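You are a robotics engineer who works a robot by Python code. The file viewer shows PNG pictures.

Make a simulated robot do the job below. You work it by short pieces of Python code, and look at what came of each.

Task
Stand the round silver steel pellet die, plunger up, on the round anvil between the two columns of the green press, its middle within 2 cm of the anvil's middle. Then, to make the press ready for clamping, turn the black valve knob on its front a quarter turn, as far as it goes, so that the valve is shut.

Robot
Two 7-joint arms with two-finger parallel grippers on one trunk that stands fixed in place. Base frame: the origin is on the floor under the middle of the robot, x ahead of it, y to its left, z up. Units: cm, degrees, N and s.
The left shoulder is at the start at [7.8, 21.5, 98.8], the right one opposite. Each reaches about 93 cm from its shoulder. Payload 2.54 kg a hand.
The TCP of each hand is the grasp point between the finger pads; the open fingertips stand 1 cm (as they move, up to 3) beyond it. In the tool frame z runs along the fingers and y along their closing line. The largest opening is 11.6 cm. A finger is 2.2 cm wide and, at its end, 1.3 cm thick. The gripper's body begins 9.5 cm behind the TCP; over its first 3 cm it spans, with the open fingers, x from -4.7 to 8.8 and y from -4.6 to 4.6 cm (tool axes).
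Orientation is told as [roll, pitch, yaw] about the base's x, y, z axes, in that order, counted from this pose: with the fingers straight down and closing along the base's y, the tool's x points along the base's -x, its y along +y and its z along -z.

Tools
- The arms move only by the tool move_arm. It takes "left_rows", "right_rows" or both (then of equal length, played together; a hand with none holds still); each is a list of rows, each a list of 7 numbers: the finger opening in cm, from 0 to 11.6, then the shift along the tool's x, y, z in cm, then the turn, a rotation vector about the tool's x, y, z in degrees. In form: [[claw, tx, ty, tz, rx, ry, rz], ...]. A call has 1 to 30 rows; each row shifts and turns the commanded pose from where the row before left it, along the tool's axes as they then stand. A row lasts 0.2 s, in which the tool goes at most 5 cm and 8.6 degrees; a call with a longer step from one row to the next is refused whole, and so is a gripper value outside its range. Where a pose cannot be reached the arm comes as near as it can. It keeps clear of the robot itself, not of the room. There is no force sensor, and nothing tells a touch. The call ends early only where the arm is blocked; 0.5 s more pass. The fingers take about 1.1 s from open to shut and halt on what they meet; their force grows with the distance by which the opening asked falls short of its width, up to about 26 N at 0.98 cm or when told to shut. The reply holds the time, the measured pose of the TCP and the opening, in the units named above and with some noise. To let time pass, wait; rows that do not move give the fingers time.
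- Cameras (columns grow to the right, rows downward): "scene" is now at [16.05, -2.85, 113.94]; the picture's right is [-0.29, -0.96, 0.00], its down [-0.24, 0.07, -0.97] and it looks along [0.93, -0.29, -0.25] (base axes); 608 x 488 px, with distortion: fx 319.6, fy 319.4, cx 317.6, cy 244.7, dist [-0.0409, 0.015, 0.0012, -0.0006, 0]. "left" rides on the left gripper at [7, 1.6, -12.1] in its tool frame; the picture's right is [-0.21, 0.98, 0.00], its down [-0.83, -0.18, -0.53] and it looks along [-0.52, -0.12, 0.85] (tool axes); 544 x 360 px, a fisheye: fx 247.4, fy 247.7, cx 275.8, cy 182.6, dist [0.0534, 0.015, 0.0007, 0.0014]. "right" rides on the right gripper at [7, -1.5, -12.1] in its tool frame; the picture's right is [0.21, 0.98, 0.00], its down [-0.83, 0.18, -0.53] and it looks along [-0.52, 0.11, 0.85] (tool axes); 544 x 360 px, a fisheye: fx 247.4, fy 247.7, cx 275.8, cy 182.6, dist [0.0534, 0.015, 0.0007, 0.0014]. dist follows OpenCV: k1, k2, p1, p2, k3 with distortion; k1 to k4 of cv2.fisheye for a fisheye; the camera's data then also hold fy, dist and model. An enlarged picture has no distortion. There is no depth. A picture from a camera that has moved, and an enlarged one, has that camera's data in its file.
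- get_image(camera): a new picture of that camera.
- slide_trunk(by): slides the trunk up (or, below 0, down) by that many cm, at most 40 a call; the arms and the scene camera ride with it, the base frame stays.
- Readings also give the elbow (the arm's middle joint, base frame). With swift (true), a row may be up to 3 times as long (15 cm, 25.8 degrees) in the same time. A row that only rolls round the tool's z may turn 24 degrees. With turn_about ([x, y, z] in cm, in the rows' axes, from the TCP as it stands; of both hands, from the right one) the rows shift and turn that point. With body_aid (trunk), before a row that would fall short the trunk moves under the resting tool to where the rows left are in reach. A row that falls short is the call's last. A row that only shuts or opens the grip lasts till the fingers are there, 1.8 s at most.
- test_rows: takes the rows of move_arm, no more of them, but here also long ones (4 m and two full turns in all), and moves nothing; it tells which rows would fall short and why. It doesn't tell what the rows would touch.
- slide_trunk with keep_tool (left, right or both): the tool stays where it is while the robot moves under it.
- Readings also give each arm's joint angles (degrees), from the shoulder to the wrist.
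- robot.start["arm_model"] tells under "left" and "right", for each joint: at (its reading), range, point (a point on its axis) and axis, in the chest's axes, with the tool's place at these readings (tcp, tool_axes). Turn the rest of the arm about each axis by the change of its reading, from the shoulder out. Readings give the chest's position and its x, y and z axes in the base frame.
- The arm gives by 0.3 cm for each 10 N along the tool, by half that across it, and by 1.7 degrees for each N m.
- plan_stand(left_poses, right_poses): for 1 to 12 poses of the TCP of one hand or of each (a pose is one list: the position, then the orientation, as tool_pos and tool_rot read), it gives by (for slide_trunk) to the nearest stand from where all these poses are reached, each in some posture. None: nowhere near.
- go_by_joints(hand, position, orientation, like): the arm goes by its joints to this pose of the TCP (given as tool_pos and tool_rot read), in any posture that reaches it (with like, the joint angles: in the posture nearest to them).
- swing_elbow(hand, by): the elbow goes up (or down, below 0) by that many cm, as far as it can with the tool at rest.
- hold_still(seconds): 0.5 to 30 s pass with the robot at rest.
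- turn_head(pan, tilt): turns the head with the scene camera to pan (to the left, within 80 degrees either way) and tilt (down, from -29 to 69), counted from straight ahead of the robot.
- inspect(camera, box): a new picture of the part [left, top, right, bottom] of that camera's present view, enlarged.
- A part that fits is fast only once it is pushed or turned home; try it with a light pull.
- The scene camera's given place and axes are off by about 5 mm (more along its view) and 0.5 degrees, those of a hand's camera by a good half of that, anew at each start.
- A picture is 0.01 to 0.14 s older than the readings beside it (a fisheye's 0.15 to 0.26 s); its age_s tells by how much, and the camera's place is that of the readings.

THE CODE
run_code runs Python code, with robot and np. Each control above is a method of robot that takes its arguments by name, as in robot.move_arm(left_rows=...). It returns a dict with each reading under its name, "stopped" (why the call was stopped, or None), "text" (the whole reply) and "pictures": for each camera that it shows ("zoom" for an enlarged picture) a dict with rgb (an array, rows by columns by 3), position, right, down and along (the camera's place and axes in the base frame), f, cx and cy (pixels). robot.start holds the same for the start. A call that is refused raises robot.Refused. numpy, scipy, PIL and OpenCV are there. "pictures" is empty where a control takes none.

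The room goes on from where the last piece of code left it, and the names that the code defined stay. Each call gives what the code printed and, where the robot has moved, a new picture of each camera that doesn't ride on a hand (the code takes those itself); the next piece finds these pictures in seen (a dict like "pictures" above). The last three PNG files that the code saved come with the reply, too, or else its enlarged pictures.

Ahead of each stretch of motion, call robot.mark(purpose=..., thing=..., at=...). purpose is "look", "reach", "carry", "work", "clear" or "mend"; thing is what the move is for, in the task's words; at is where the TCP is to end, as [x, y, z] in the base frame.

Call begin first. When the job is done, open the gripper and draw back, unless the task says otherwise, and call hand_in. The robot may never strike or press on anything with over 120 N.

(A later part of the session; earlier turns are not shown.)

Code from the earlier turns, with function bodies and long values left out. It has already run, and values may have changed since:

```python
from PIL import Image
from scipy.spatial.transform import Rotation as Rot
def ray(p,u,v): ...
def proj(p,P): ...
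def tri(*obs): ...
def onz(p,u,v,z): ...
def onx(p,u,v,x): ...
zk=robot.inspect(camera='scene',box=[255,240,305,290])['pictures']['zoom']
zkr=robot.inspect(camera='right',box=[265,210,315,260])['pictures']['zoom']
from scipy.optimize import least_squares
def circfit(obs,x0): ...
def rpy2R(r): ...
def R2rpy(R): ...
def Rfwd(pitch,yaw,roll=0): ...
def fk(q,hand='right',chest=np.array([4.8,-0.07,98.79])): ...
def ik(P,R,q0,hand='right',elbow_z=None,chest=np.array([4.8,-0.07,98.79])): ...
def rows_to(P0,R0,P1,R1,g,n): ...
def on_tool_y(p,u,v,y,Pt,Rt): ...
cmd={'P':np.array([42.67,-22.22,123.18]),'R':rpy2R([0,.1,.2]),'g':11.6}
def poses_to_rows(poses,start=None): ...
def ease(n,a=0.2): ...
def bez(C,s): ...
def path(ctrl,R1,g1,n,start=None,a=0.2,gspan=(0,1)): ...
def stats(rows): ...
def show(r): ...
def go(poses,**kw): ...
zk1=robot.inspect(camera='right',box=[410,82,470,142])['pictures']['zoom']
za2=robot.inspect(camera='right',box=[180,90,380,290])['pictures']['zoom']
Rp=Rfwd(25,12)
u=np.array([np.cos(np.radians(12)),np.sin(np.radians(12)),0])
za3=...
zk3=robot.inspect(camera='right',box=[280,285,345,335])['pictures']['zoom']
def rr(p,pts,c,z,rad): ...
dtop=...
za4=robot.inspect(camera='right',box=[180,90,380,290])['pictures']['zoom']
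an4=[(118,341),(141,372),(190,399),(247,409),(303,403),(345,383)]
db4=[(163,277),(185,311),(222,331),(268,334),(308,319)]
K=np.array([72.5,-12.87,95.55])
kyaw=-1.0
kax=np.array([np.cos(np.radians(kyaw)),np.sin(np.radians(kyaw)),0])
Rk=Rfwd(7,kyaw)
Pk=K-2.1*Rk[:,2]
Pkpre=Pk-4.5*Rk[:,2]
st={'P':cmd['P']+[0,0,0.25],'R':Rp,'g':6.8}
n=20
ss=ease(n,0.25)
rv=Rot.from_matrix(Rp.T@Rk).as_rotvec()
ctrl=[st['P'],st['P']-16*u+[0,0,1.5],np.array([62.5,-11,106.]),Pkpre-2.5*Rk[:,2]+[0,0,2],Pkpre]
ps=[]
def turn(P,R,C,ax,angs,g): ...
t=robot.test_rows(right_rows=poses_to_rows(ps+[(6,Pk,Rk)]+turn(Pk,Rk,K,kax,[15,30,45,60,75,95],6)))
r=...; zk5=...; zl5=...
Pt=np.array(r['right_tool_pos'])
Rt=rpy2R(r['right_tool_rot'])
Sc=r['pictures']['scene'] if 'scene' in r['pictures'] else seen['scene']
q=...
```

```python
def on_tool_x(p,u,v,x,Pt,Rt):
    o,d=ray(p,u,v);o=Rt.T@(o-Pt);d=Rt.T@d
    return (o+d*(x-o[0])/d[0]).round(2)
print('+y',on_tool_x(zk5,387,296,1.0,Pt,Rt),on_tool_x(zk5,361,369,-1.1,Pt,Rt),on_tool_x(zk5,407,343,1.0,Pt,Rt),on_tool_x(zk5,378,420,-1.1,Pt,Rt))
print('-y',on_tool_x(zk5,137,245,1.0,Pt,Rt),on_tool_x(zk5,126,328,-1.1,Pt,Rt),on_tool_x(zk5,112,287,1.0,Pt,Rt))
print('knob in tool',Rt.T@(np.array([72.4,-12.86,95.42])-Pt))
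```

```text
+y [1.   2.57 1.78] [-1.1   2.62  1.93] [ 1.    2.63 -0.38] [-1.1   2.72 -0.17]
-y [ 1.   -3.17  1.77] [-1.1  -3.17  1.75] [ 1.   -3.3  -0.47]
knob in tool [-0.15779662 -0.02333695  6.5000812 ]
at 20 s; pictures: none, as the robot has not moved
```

```python
for x in (1.0,1.3):
    for a,b in (((54,276),(463,354)),((18,334),(501,423))):
        A_=on_tool_x(zk5,*a,x,Pt,Rt);B_=on_tool_x(zk5,*b,x,Pt,Rt);print('open 6',x,A_,B_,((A_+B_)/2).round(2))
    for a,b in (((104,162),(419,222)),((74,215),(452,286)),((30,290),(490,366))):
        A_=on_tool_x(za2,*a,x,np.array([53.06,-3.61,92.25]),rpy2R([0,65,-141.9]));B_=on_tool_x(za2,*b,x,np.array([53.06,-3.61,92.25]),rpy2R([0,65,-141.9]));print('on die',x,A_,B_,((A_+B_)/2).round(2))
Rtt=rpy2R([0,65,-141.9]);Ptt=np.array([53.06,-3.61,92.25])
s=least_squares(lambda c:rr(za2,dtop,c,93.35,c[2]),[54,-3,2.5]);print(s.x,Rtt.T@(np.array([s.x[0],s.x[1],91.5])-Ptt))
print('scene view of left fingertip', zl5['position'])
zs=robot.inspect(camera='scene',box=[245,240,305,300])['pictures']['zoom']
zl6=robot.inspect(camera='left',box=[165,210,225,270])['pictures']['zoom']
for i,p in enumerate((zs,zl6)): Image.fromarray(p['rgb']).save(f'z{i+1}.png')
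```

```text
open 6 1.0 [ 1.   -4.39 -0.49] [ 1.    3.83 -0.38] [ 1.   -0.28 -0.44]
open 6 1.0 [ 1.   -4.38 -2.75] [ 1.    3.89 -2.73] [ 1.   -0.24 -2.74]
on die 1.0 [ 1.   -3.63 -0.19] [ 1.    3.51 -0.1 ] [ 1.   -0.06 -0.15]
on die 1.0 [ 1.   -3.67 -2.54] [ 1.    3.6  -2.58] [ 1.   -0.03 -2.56]
on die 1.0 [ 1.   -3.72 -4.86] [ 1.    3.63 -4.81] [ 1.   -0.05 -4.84]
open 6 1.3 [ 1.3  -4.25 -1.08] [ 1.3   3.54 -0.98] [ 1.3  -0.36 -1.03]
open 6 1.3 [ 1.3  -4.24 -3.23] [ 1.3   3.6  -3.21] [ 1.3  -0.32 -3.22]
on die 1.3 [ 1.3  -3.53 -0.79] [ 1.3   3.25 -0.71] [ 1.3  -0.14 -0.75]
on die 1.3 [ 1.3  -3.56 -3.02] [ 1.3   3.34 -3.06] [ 1.3  -0.11 -3.04]
on die 1.3 [ 1.3  -3.61 -5.23] [ 1.3   3.37 -5.18] [ 1.3  -0.12 -5.2 ]
[53.98828859 -2.90004556  2.52645699] [-0.18587175  0.01409935  1.37604794]
scene view of left fingertip [ 38.56  16.98 132.92]
at 20 s; pictures: z1.png, z2.png
```

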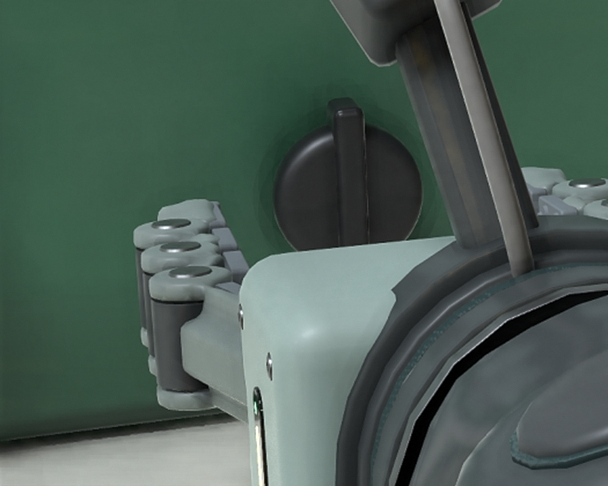

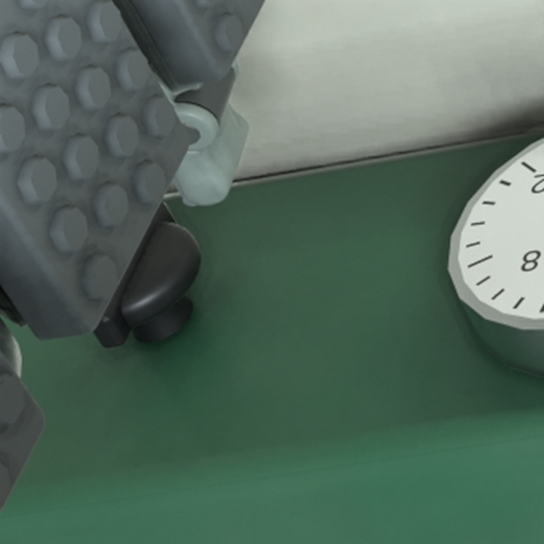

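```python
X,e=tri((zs,193,202),(zl6,207,202),(zk5,103,239));print(X,e,Rt.T@(X-Pt))
X,e=tri((zs,171,223),(zl6,190,129),(zk5,54,276));print(X,e,Rt.T@(X-Pt))
print('disc edge left',onz(zl6,200,262,95.45),'neck',onz(zl6,191,312,95.45))
```

```text
[68.63 -8.91 96.93] [0.05, 0.18, 0.21] [ 0.86452461 -3.90050885  2.49784465]
[66.16 -8.24 97.25] [0.1, 0.03, 0.11] [ 0.87510783 -4.52300349 -0.00507133]
disc edge left [ 72.15 -11.26  95.45] neck [ 73.91 -12.32  95.45]
at 20 s; pictures: none, as the robot has not moved
```

```python
K=np.array([72.4,-12.86,95.43])
Pk=K-2.05*Rk[:,2]
robot.mark(purpose='reach',thing='valve knob',at=[float(x) for x in Pk])
ps=path([Pk],Rk,5.0,6,a=0.35)
r=go(ps+[(0,Pk,Rk)])
zk7=robot.inspect(camera='right',box=[200,100,360,260])['pictures']['zoom']
zl7=robot.inspect(camera='left',box=[165,210,225,270])['pictures']['zoom']
for i,p in enumerate((zk7,zl7)): Image.fromarray(p['rgb']).save(f'z{i+1}.png')
```

```text
stopped None
t 22.6
right_tool_pos [70.38, -12.96, 95.8]
right_tool_rot [-0.5, 82.8, 178.2]
right_finger_gap 3.31
right_joint angles [118.3, 36.6, -123.9, 115.3, 13.7, -69.0, -67.8]
right_elbow [33.75, -41.14, 111.71]
chest position [4.85, -0.02, 98.78]
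cmd [ 70.37 -12.82  95.68] err [ 0.01 -0.14  0.12] [ 0.07  0.2  -0.3 ]
at 23 s; pictures: scene, z1.png, z2.png
```

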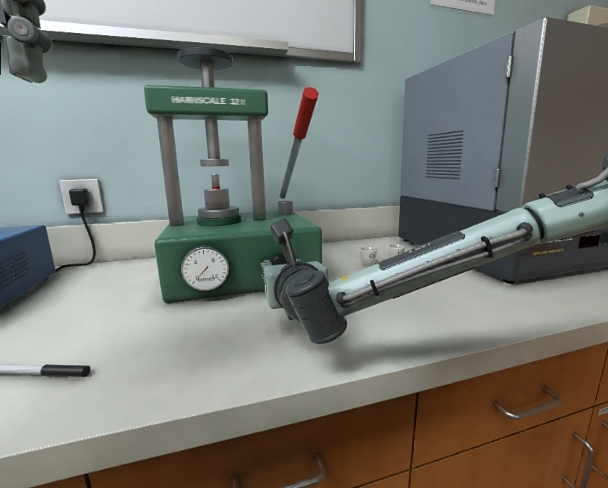

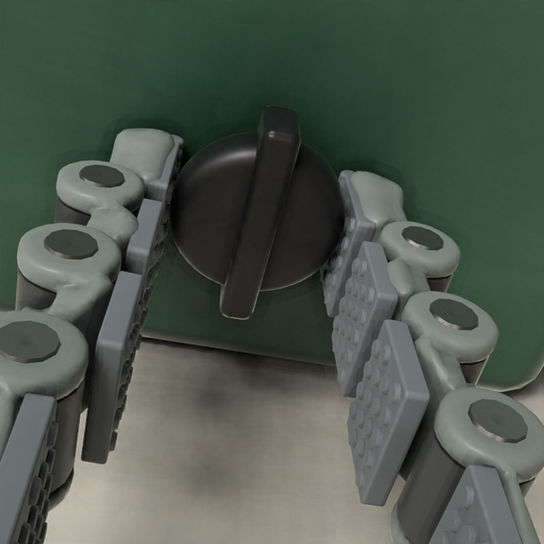

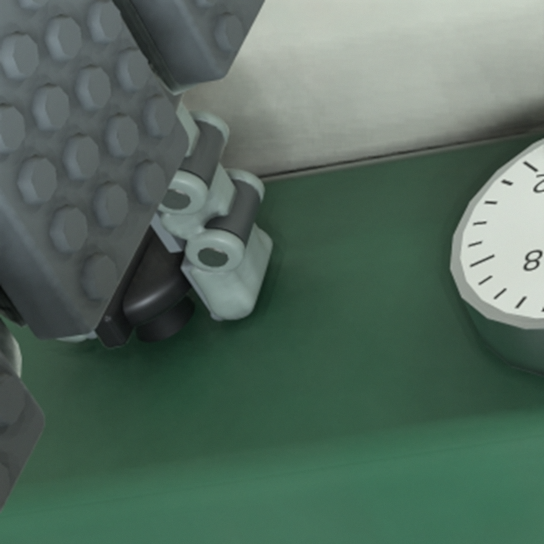

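```python
def ridge(p,top,bot,x=71.62):
    a=onx(p,*top,x);b=onx(p,*bot,x);d=a-b
    return ((a+b)/2).round(2),round(float(np.degrees(np.arctan2(-d[1],d[2]))),1),round(float(np.linalg.norm(d)),2)
print(ridge(zk7,(278,134),(236,317)))
K=np.array([72.4,-12.94,95.43])
Pk=K-2.05*Rk[:,2]
ps=turn(Pk,Rk,K,kax,[3,8,14,18],0)
robot.mark(purpose='work',thing='valve knob',at=[float(x) for x in turn(Pk,Rk,K,kax,[90],0)[0][1]])
r=go(ps)
zk8=robot.inspect(camera='right',box=[200,100,360,260])['pictures']['zoom']
zl8=robot.inspect(camera='left',box=[165,210,225,270])['pictures']['zoom']
for i,p in enumerate((zk8,zl8)): Image.fromarray(p['rgb']).save(f'z{i+1}.png')
```

```text
(array([ 71.62, -12.96,  95.27]), -1.7, 4.42)
stopped None
t 23.7
right_tool_pos [70.4, -12.94, 95.67]
right_tool_rot [-69.1, 71.1, 110.7]
right_finger_gap 3.31
right_joint angles [114.1, 40.1, -119.0, 115.7, 10.8, -67.3, -54.3]
right_elbow [33.95, -42.45, 109.2]
chest position [4.85, -0.06, 98.74]
cmd [ 70.36 -12.98  95.67] err [0.04 0.04 0.  ] [-0.39 -0.03 -0.29]
at 24 s; pictures: scene, z1.png, z2.png
```

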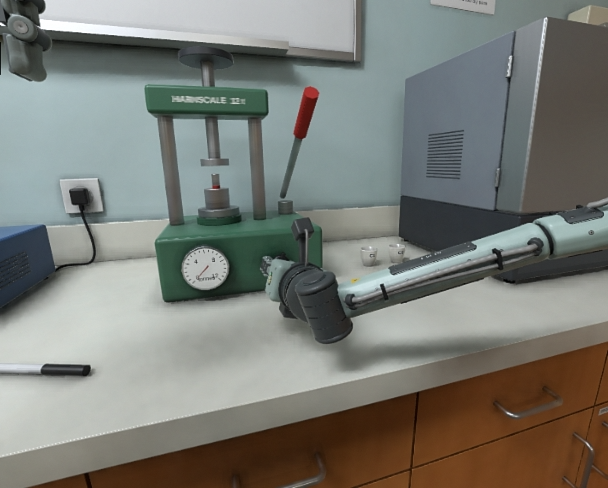

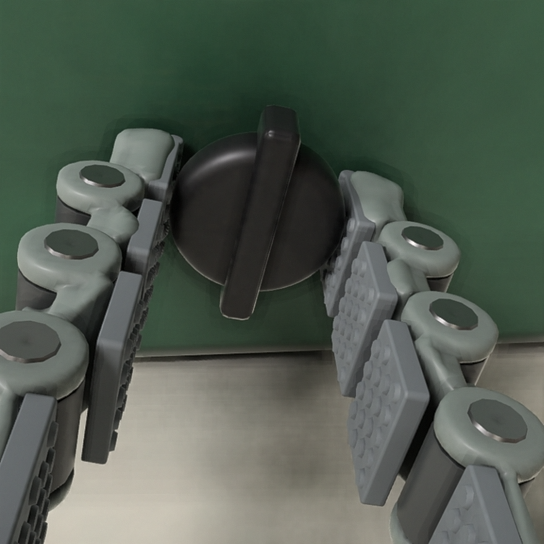

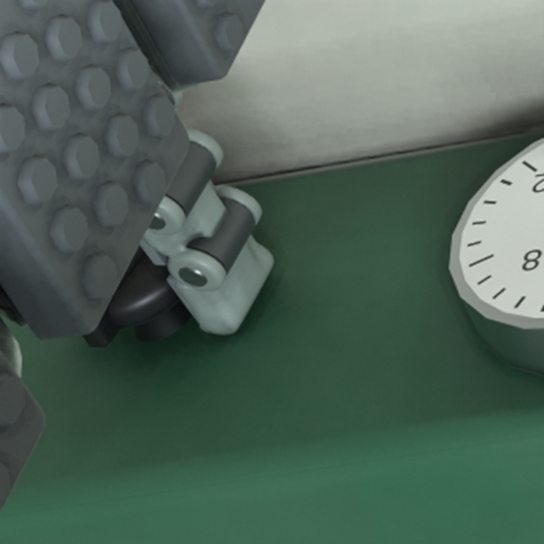

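```python
ps=turn(Pk,Rk,K,kax,[22,29,37,45,53,61,69,76,82,87,90,92.5,94],0)
r=go(ps)
zk9=robot.inspect(camera='right',box=[200,100,360,260])['pictures']['zoom']
zl9=robot.inspect(camera='left',box=[165,210,225,270])['pictures']['zoom']
for i,p in enumerate((zk9,zl9)): Image.fromarray(p['rgb']).save(f'z{i+1}.png')
```

```text
stopped None
t 26.5
right_tool_pos [70.46, -12.77, 95.98]
right_tool_rot [-91.0, -3.4, 96.5]
right_finger_gap 3.31
right_joint angles [90.7, 48.1, -96.1, 116.2, -6.0, -62.0, 9.8]
right_elbow [32.68, -46.01, 98.77]
chest position [4.74, 0.07, 98.6]
cmd [ 70.36 -13.15  95.41] err [0.1  0.38 0.57] [-0.51 -0.57  0.45]
at 26 s; pictures: scene, z1.png, z2.png
```

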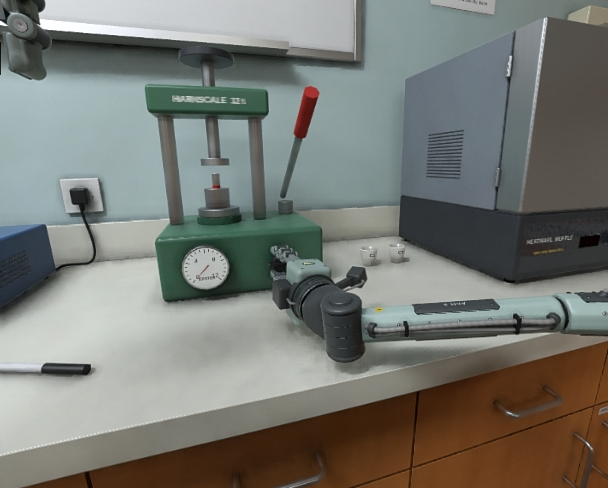

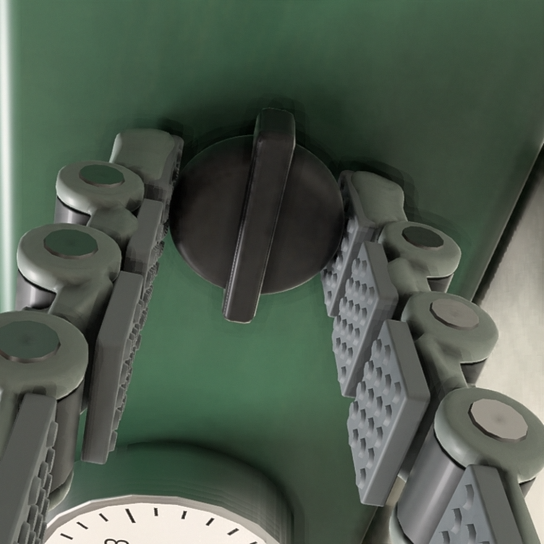

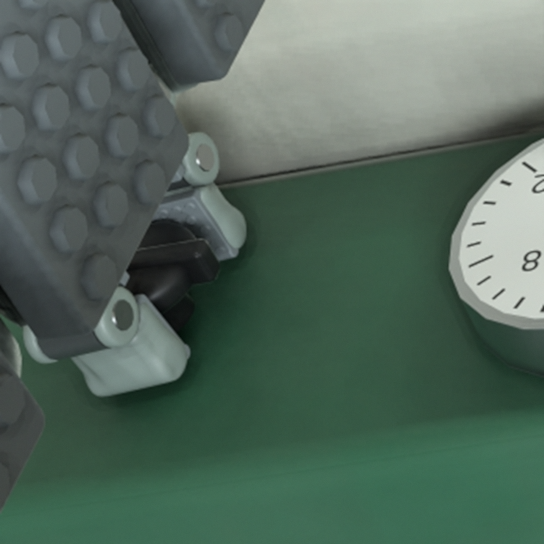

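```python
print(ridge(zk8,(278,134),(236,317)),ridge(zk9,(274,138),(238,321)))
q=np.array(r['right_joint angles']);print('wrist',fk(q)[2][5].round(1))
Sc=seen['scene'];print('drum bottom',onx(Sc,345,361,44.5),onx(Sc,345,361,47))
Pe,Re=cmd['P'].copy(),cmd['R'].copy()
Pout=Pe-9*kax+[0,-0.5,6]
st={'P':Pe,'R':Re,'g':6.5}
Rout=Rot.from_rotvec([0,np.radians(6),0]).as_matrix()@Re
ps=path([Pe-7.5*kax+[0,0,0.8],Pout],Rout,6.5,9,start=st,a=0.3)
for g,P,R in ps: print(P.round(1),end='')
print(robot.test_rows(right_rows=poses_to_rows(ps))['text'])
```

```text
(array([ 71.62, -12.68,  95.5 ]), 15.9, 4.36) (array([ 71.62, -12.35,  95.95]), 90.3, 4.38)
wrist [ 47.1 -15.6  95.7]
drum bottom [ 44.5  -14.73  92.61] [ 47.   -15.78  90.76]
[ 69.7 -13.1  95.5][ 68.3 -13.1  95.7][ 66.5 -13.1  96.2][ 65.  -13.2  96.9][ 63.8 -13.2  97.8][ 62.7 -13.3  98.8][ 61.9 -13.4 100. ][ 61.5 -13.5 100.9][ 61.4 -13.5 101.4]every row is in reach
at 26 s; pictures: scene
```

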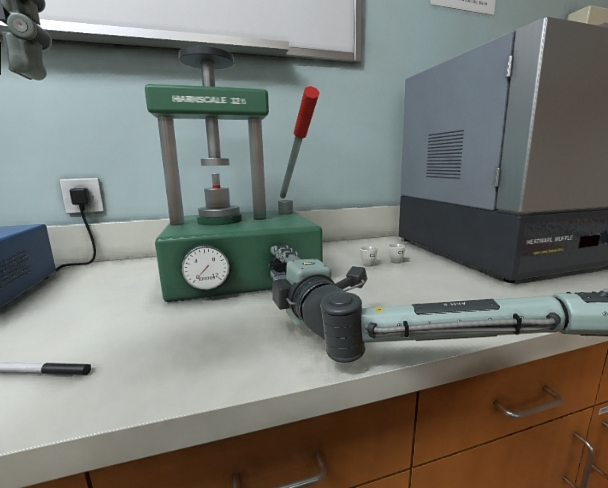

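```python
Pe2=Pe+[0,0.3,0.45]
Pout=Pe+[-11,-8,9]
st={'P':Pe2,'R':Re,'g':5.8}
ps=path([Pe2-10*kax+[0,0,0.8],Pout],Rout,8.5,10,start=st,a=0.3,gspan=(0.45,1))
allp=[(5.8,Pe2,Re),(5.8,Pe2,Re)]+ps
t=robot.test_rows(right_rows=poses_to_rows(allp));print(t['text'],stats(poses_to_rows(allp)))
if 'every row' in t['text']:
    robot.mark(purpose='clear',thing='valve knob',at=[float(x) for x in Pout])
    r=go([(5.5,Pe2,Re),(5.8,Pe2,Re)])
    if r['right_finger_gap']>5.2:
        r=go(ps)
    zf1=robot.inspect(camera='scene',box=[140,150,340,320])['pictures']['zoom']
    zf2=robot.inspect(camera='scene',box=[255,240,305,290])['pictures']['zoom']
    zf3=robot.inspect(camera='left',box=[160,200,300,330])['pictures']['zoom']
    for i,p in enumerate((zf1,zf2,zf3)): Image.fromarray(p['rgb']).save(f'z{i+1}.png')
```

```text
every row is in reach (12, np.float64(2.44), np.float64(0.76))
stopped None
t 27.3
right_tool_pos [70.3, -12.77, 95.81]
right_tool_rot [-90.4, -4.0, 96.2]
right_finger_gap 5.75
right_joint angles [90.7, 47.8, -95.8, 116.3, -5.0, -62.7, 9.8]
right_elbow [32.82, -46.3, 98.55]
chest position [4.66, 0.01, 98.56]
cmd [ 70.36 -12.85  95.86] err [-0.06  0.08 -0.05] [0.02 0.09 0.19]
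stopped None
t 30.3
right_tool_pos [59.49, -20.98, 104.35]
right_tool_rot [-84.7, -4.7, 95.5]
right_finger_gap 8.55
right_joint angles [106.5, 70.0, -91.0, 136.0, 23.7, -61.7, -4.9]
right_elbow [21.28, -53.6, 102.51]
chest position [4.66, 0.01, 98.57]
cmd [ 59.36 -21.15 104.41] err [ 0.13  0.17 -0.06] [ 0.14 -0.18 -0.09]
at 30 s; pictures: scene, z1.png, z2.png, z3.png
```

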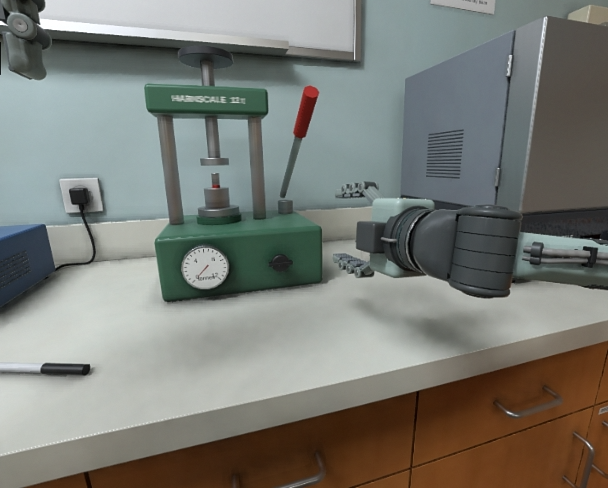

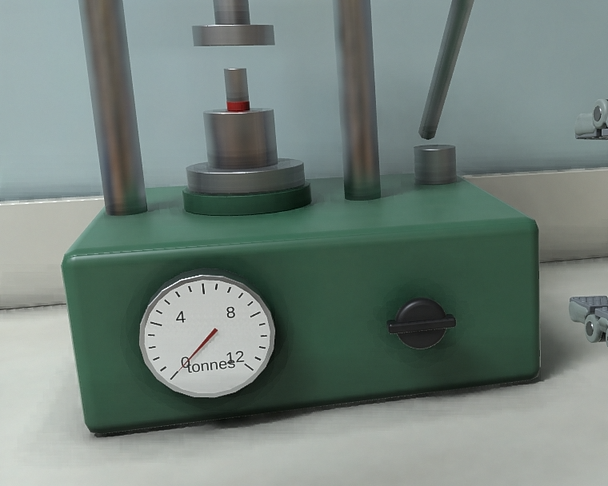

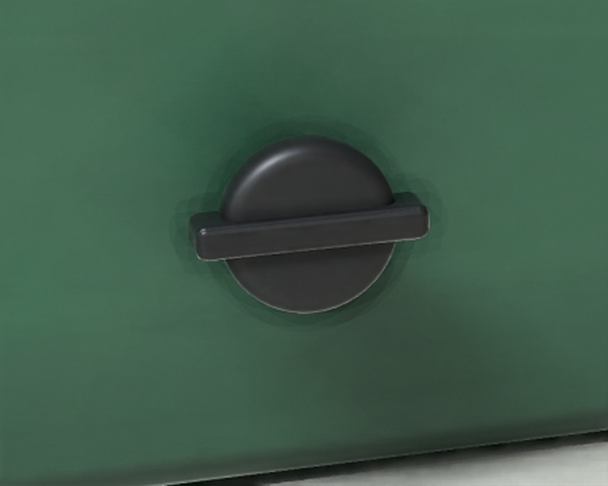

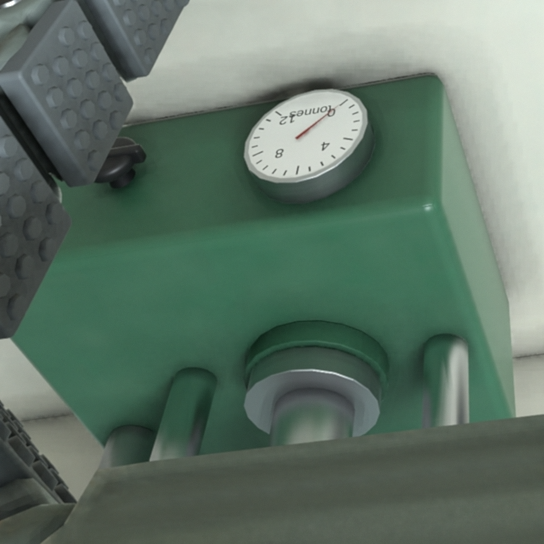

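```python
print('start',ridge(zk,(311,137),(320,355)),'end',ridge(zf2,(429,221),(198,246)))
print('die sides',onx(zf1,208,160,87),onx(zf1,277,158,87),'anvil sides',onx(zf1,186,166,87),onx(zf1,304,162,87))
a=onz(zf3,312,370,104.45);b=onz(zf3,312,388,104.45);print('front edges: anvil',a,'die',b)
zz=robot.inspect(camera='right',box=[0,0,544,360])['pictures']['zoom']
Image.fromarray(robot.get_image(camera='right')['pictures']['right']['rgb']).resize((1088,720),Image.LANCZOS).save('z1.png')
```

```text
start (array([ 71.62, -12.94,  95.62]), -0.5, 4.35) end (array([ 71.62, -12.92,  95.62]), 89.1, 4.43)
die sides [8.7000e+01 4.0000e-02 1.0506e+02] [ 87.    -4.92 105.03] anvil sides [ 87.     1.61 104.68] [ 87.    -6.89 104.65]
front edges: anvil [ 83.88  -1.87 104.45] die [ 85.75  -2.47 104.45]
at 30 s; pictures: z1.png
```

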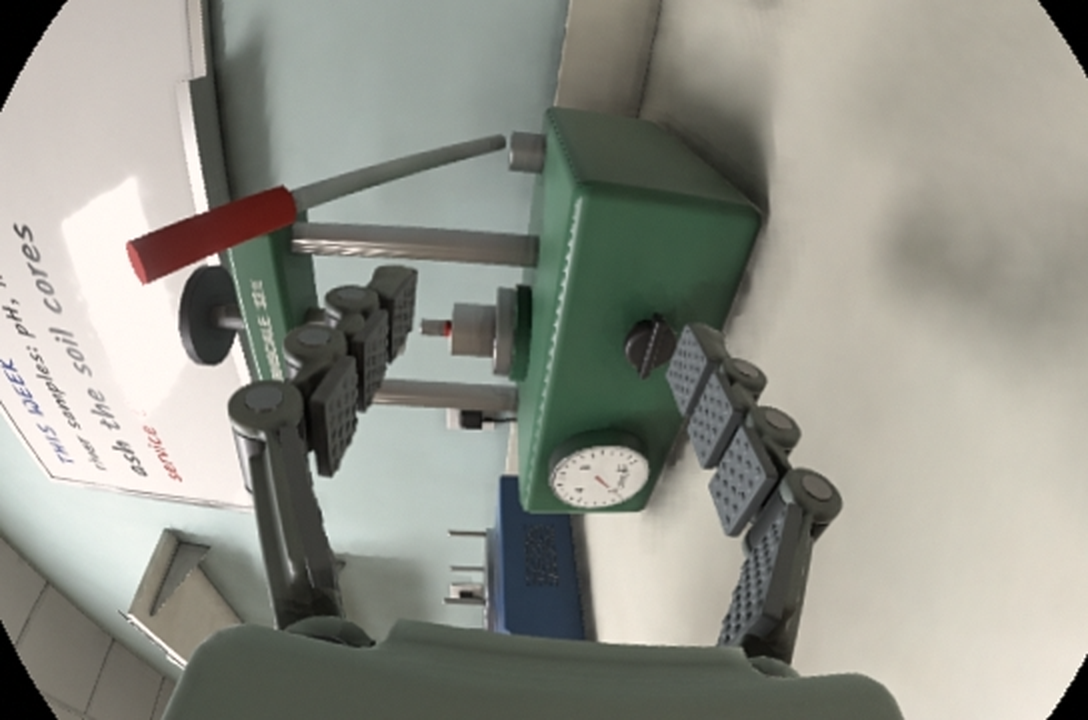

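Request:
hand_in()

```text
Handed in.
```

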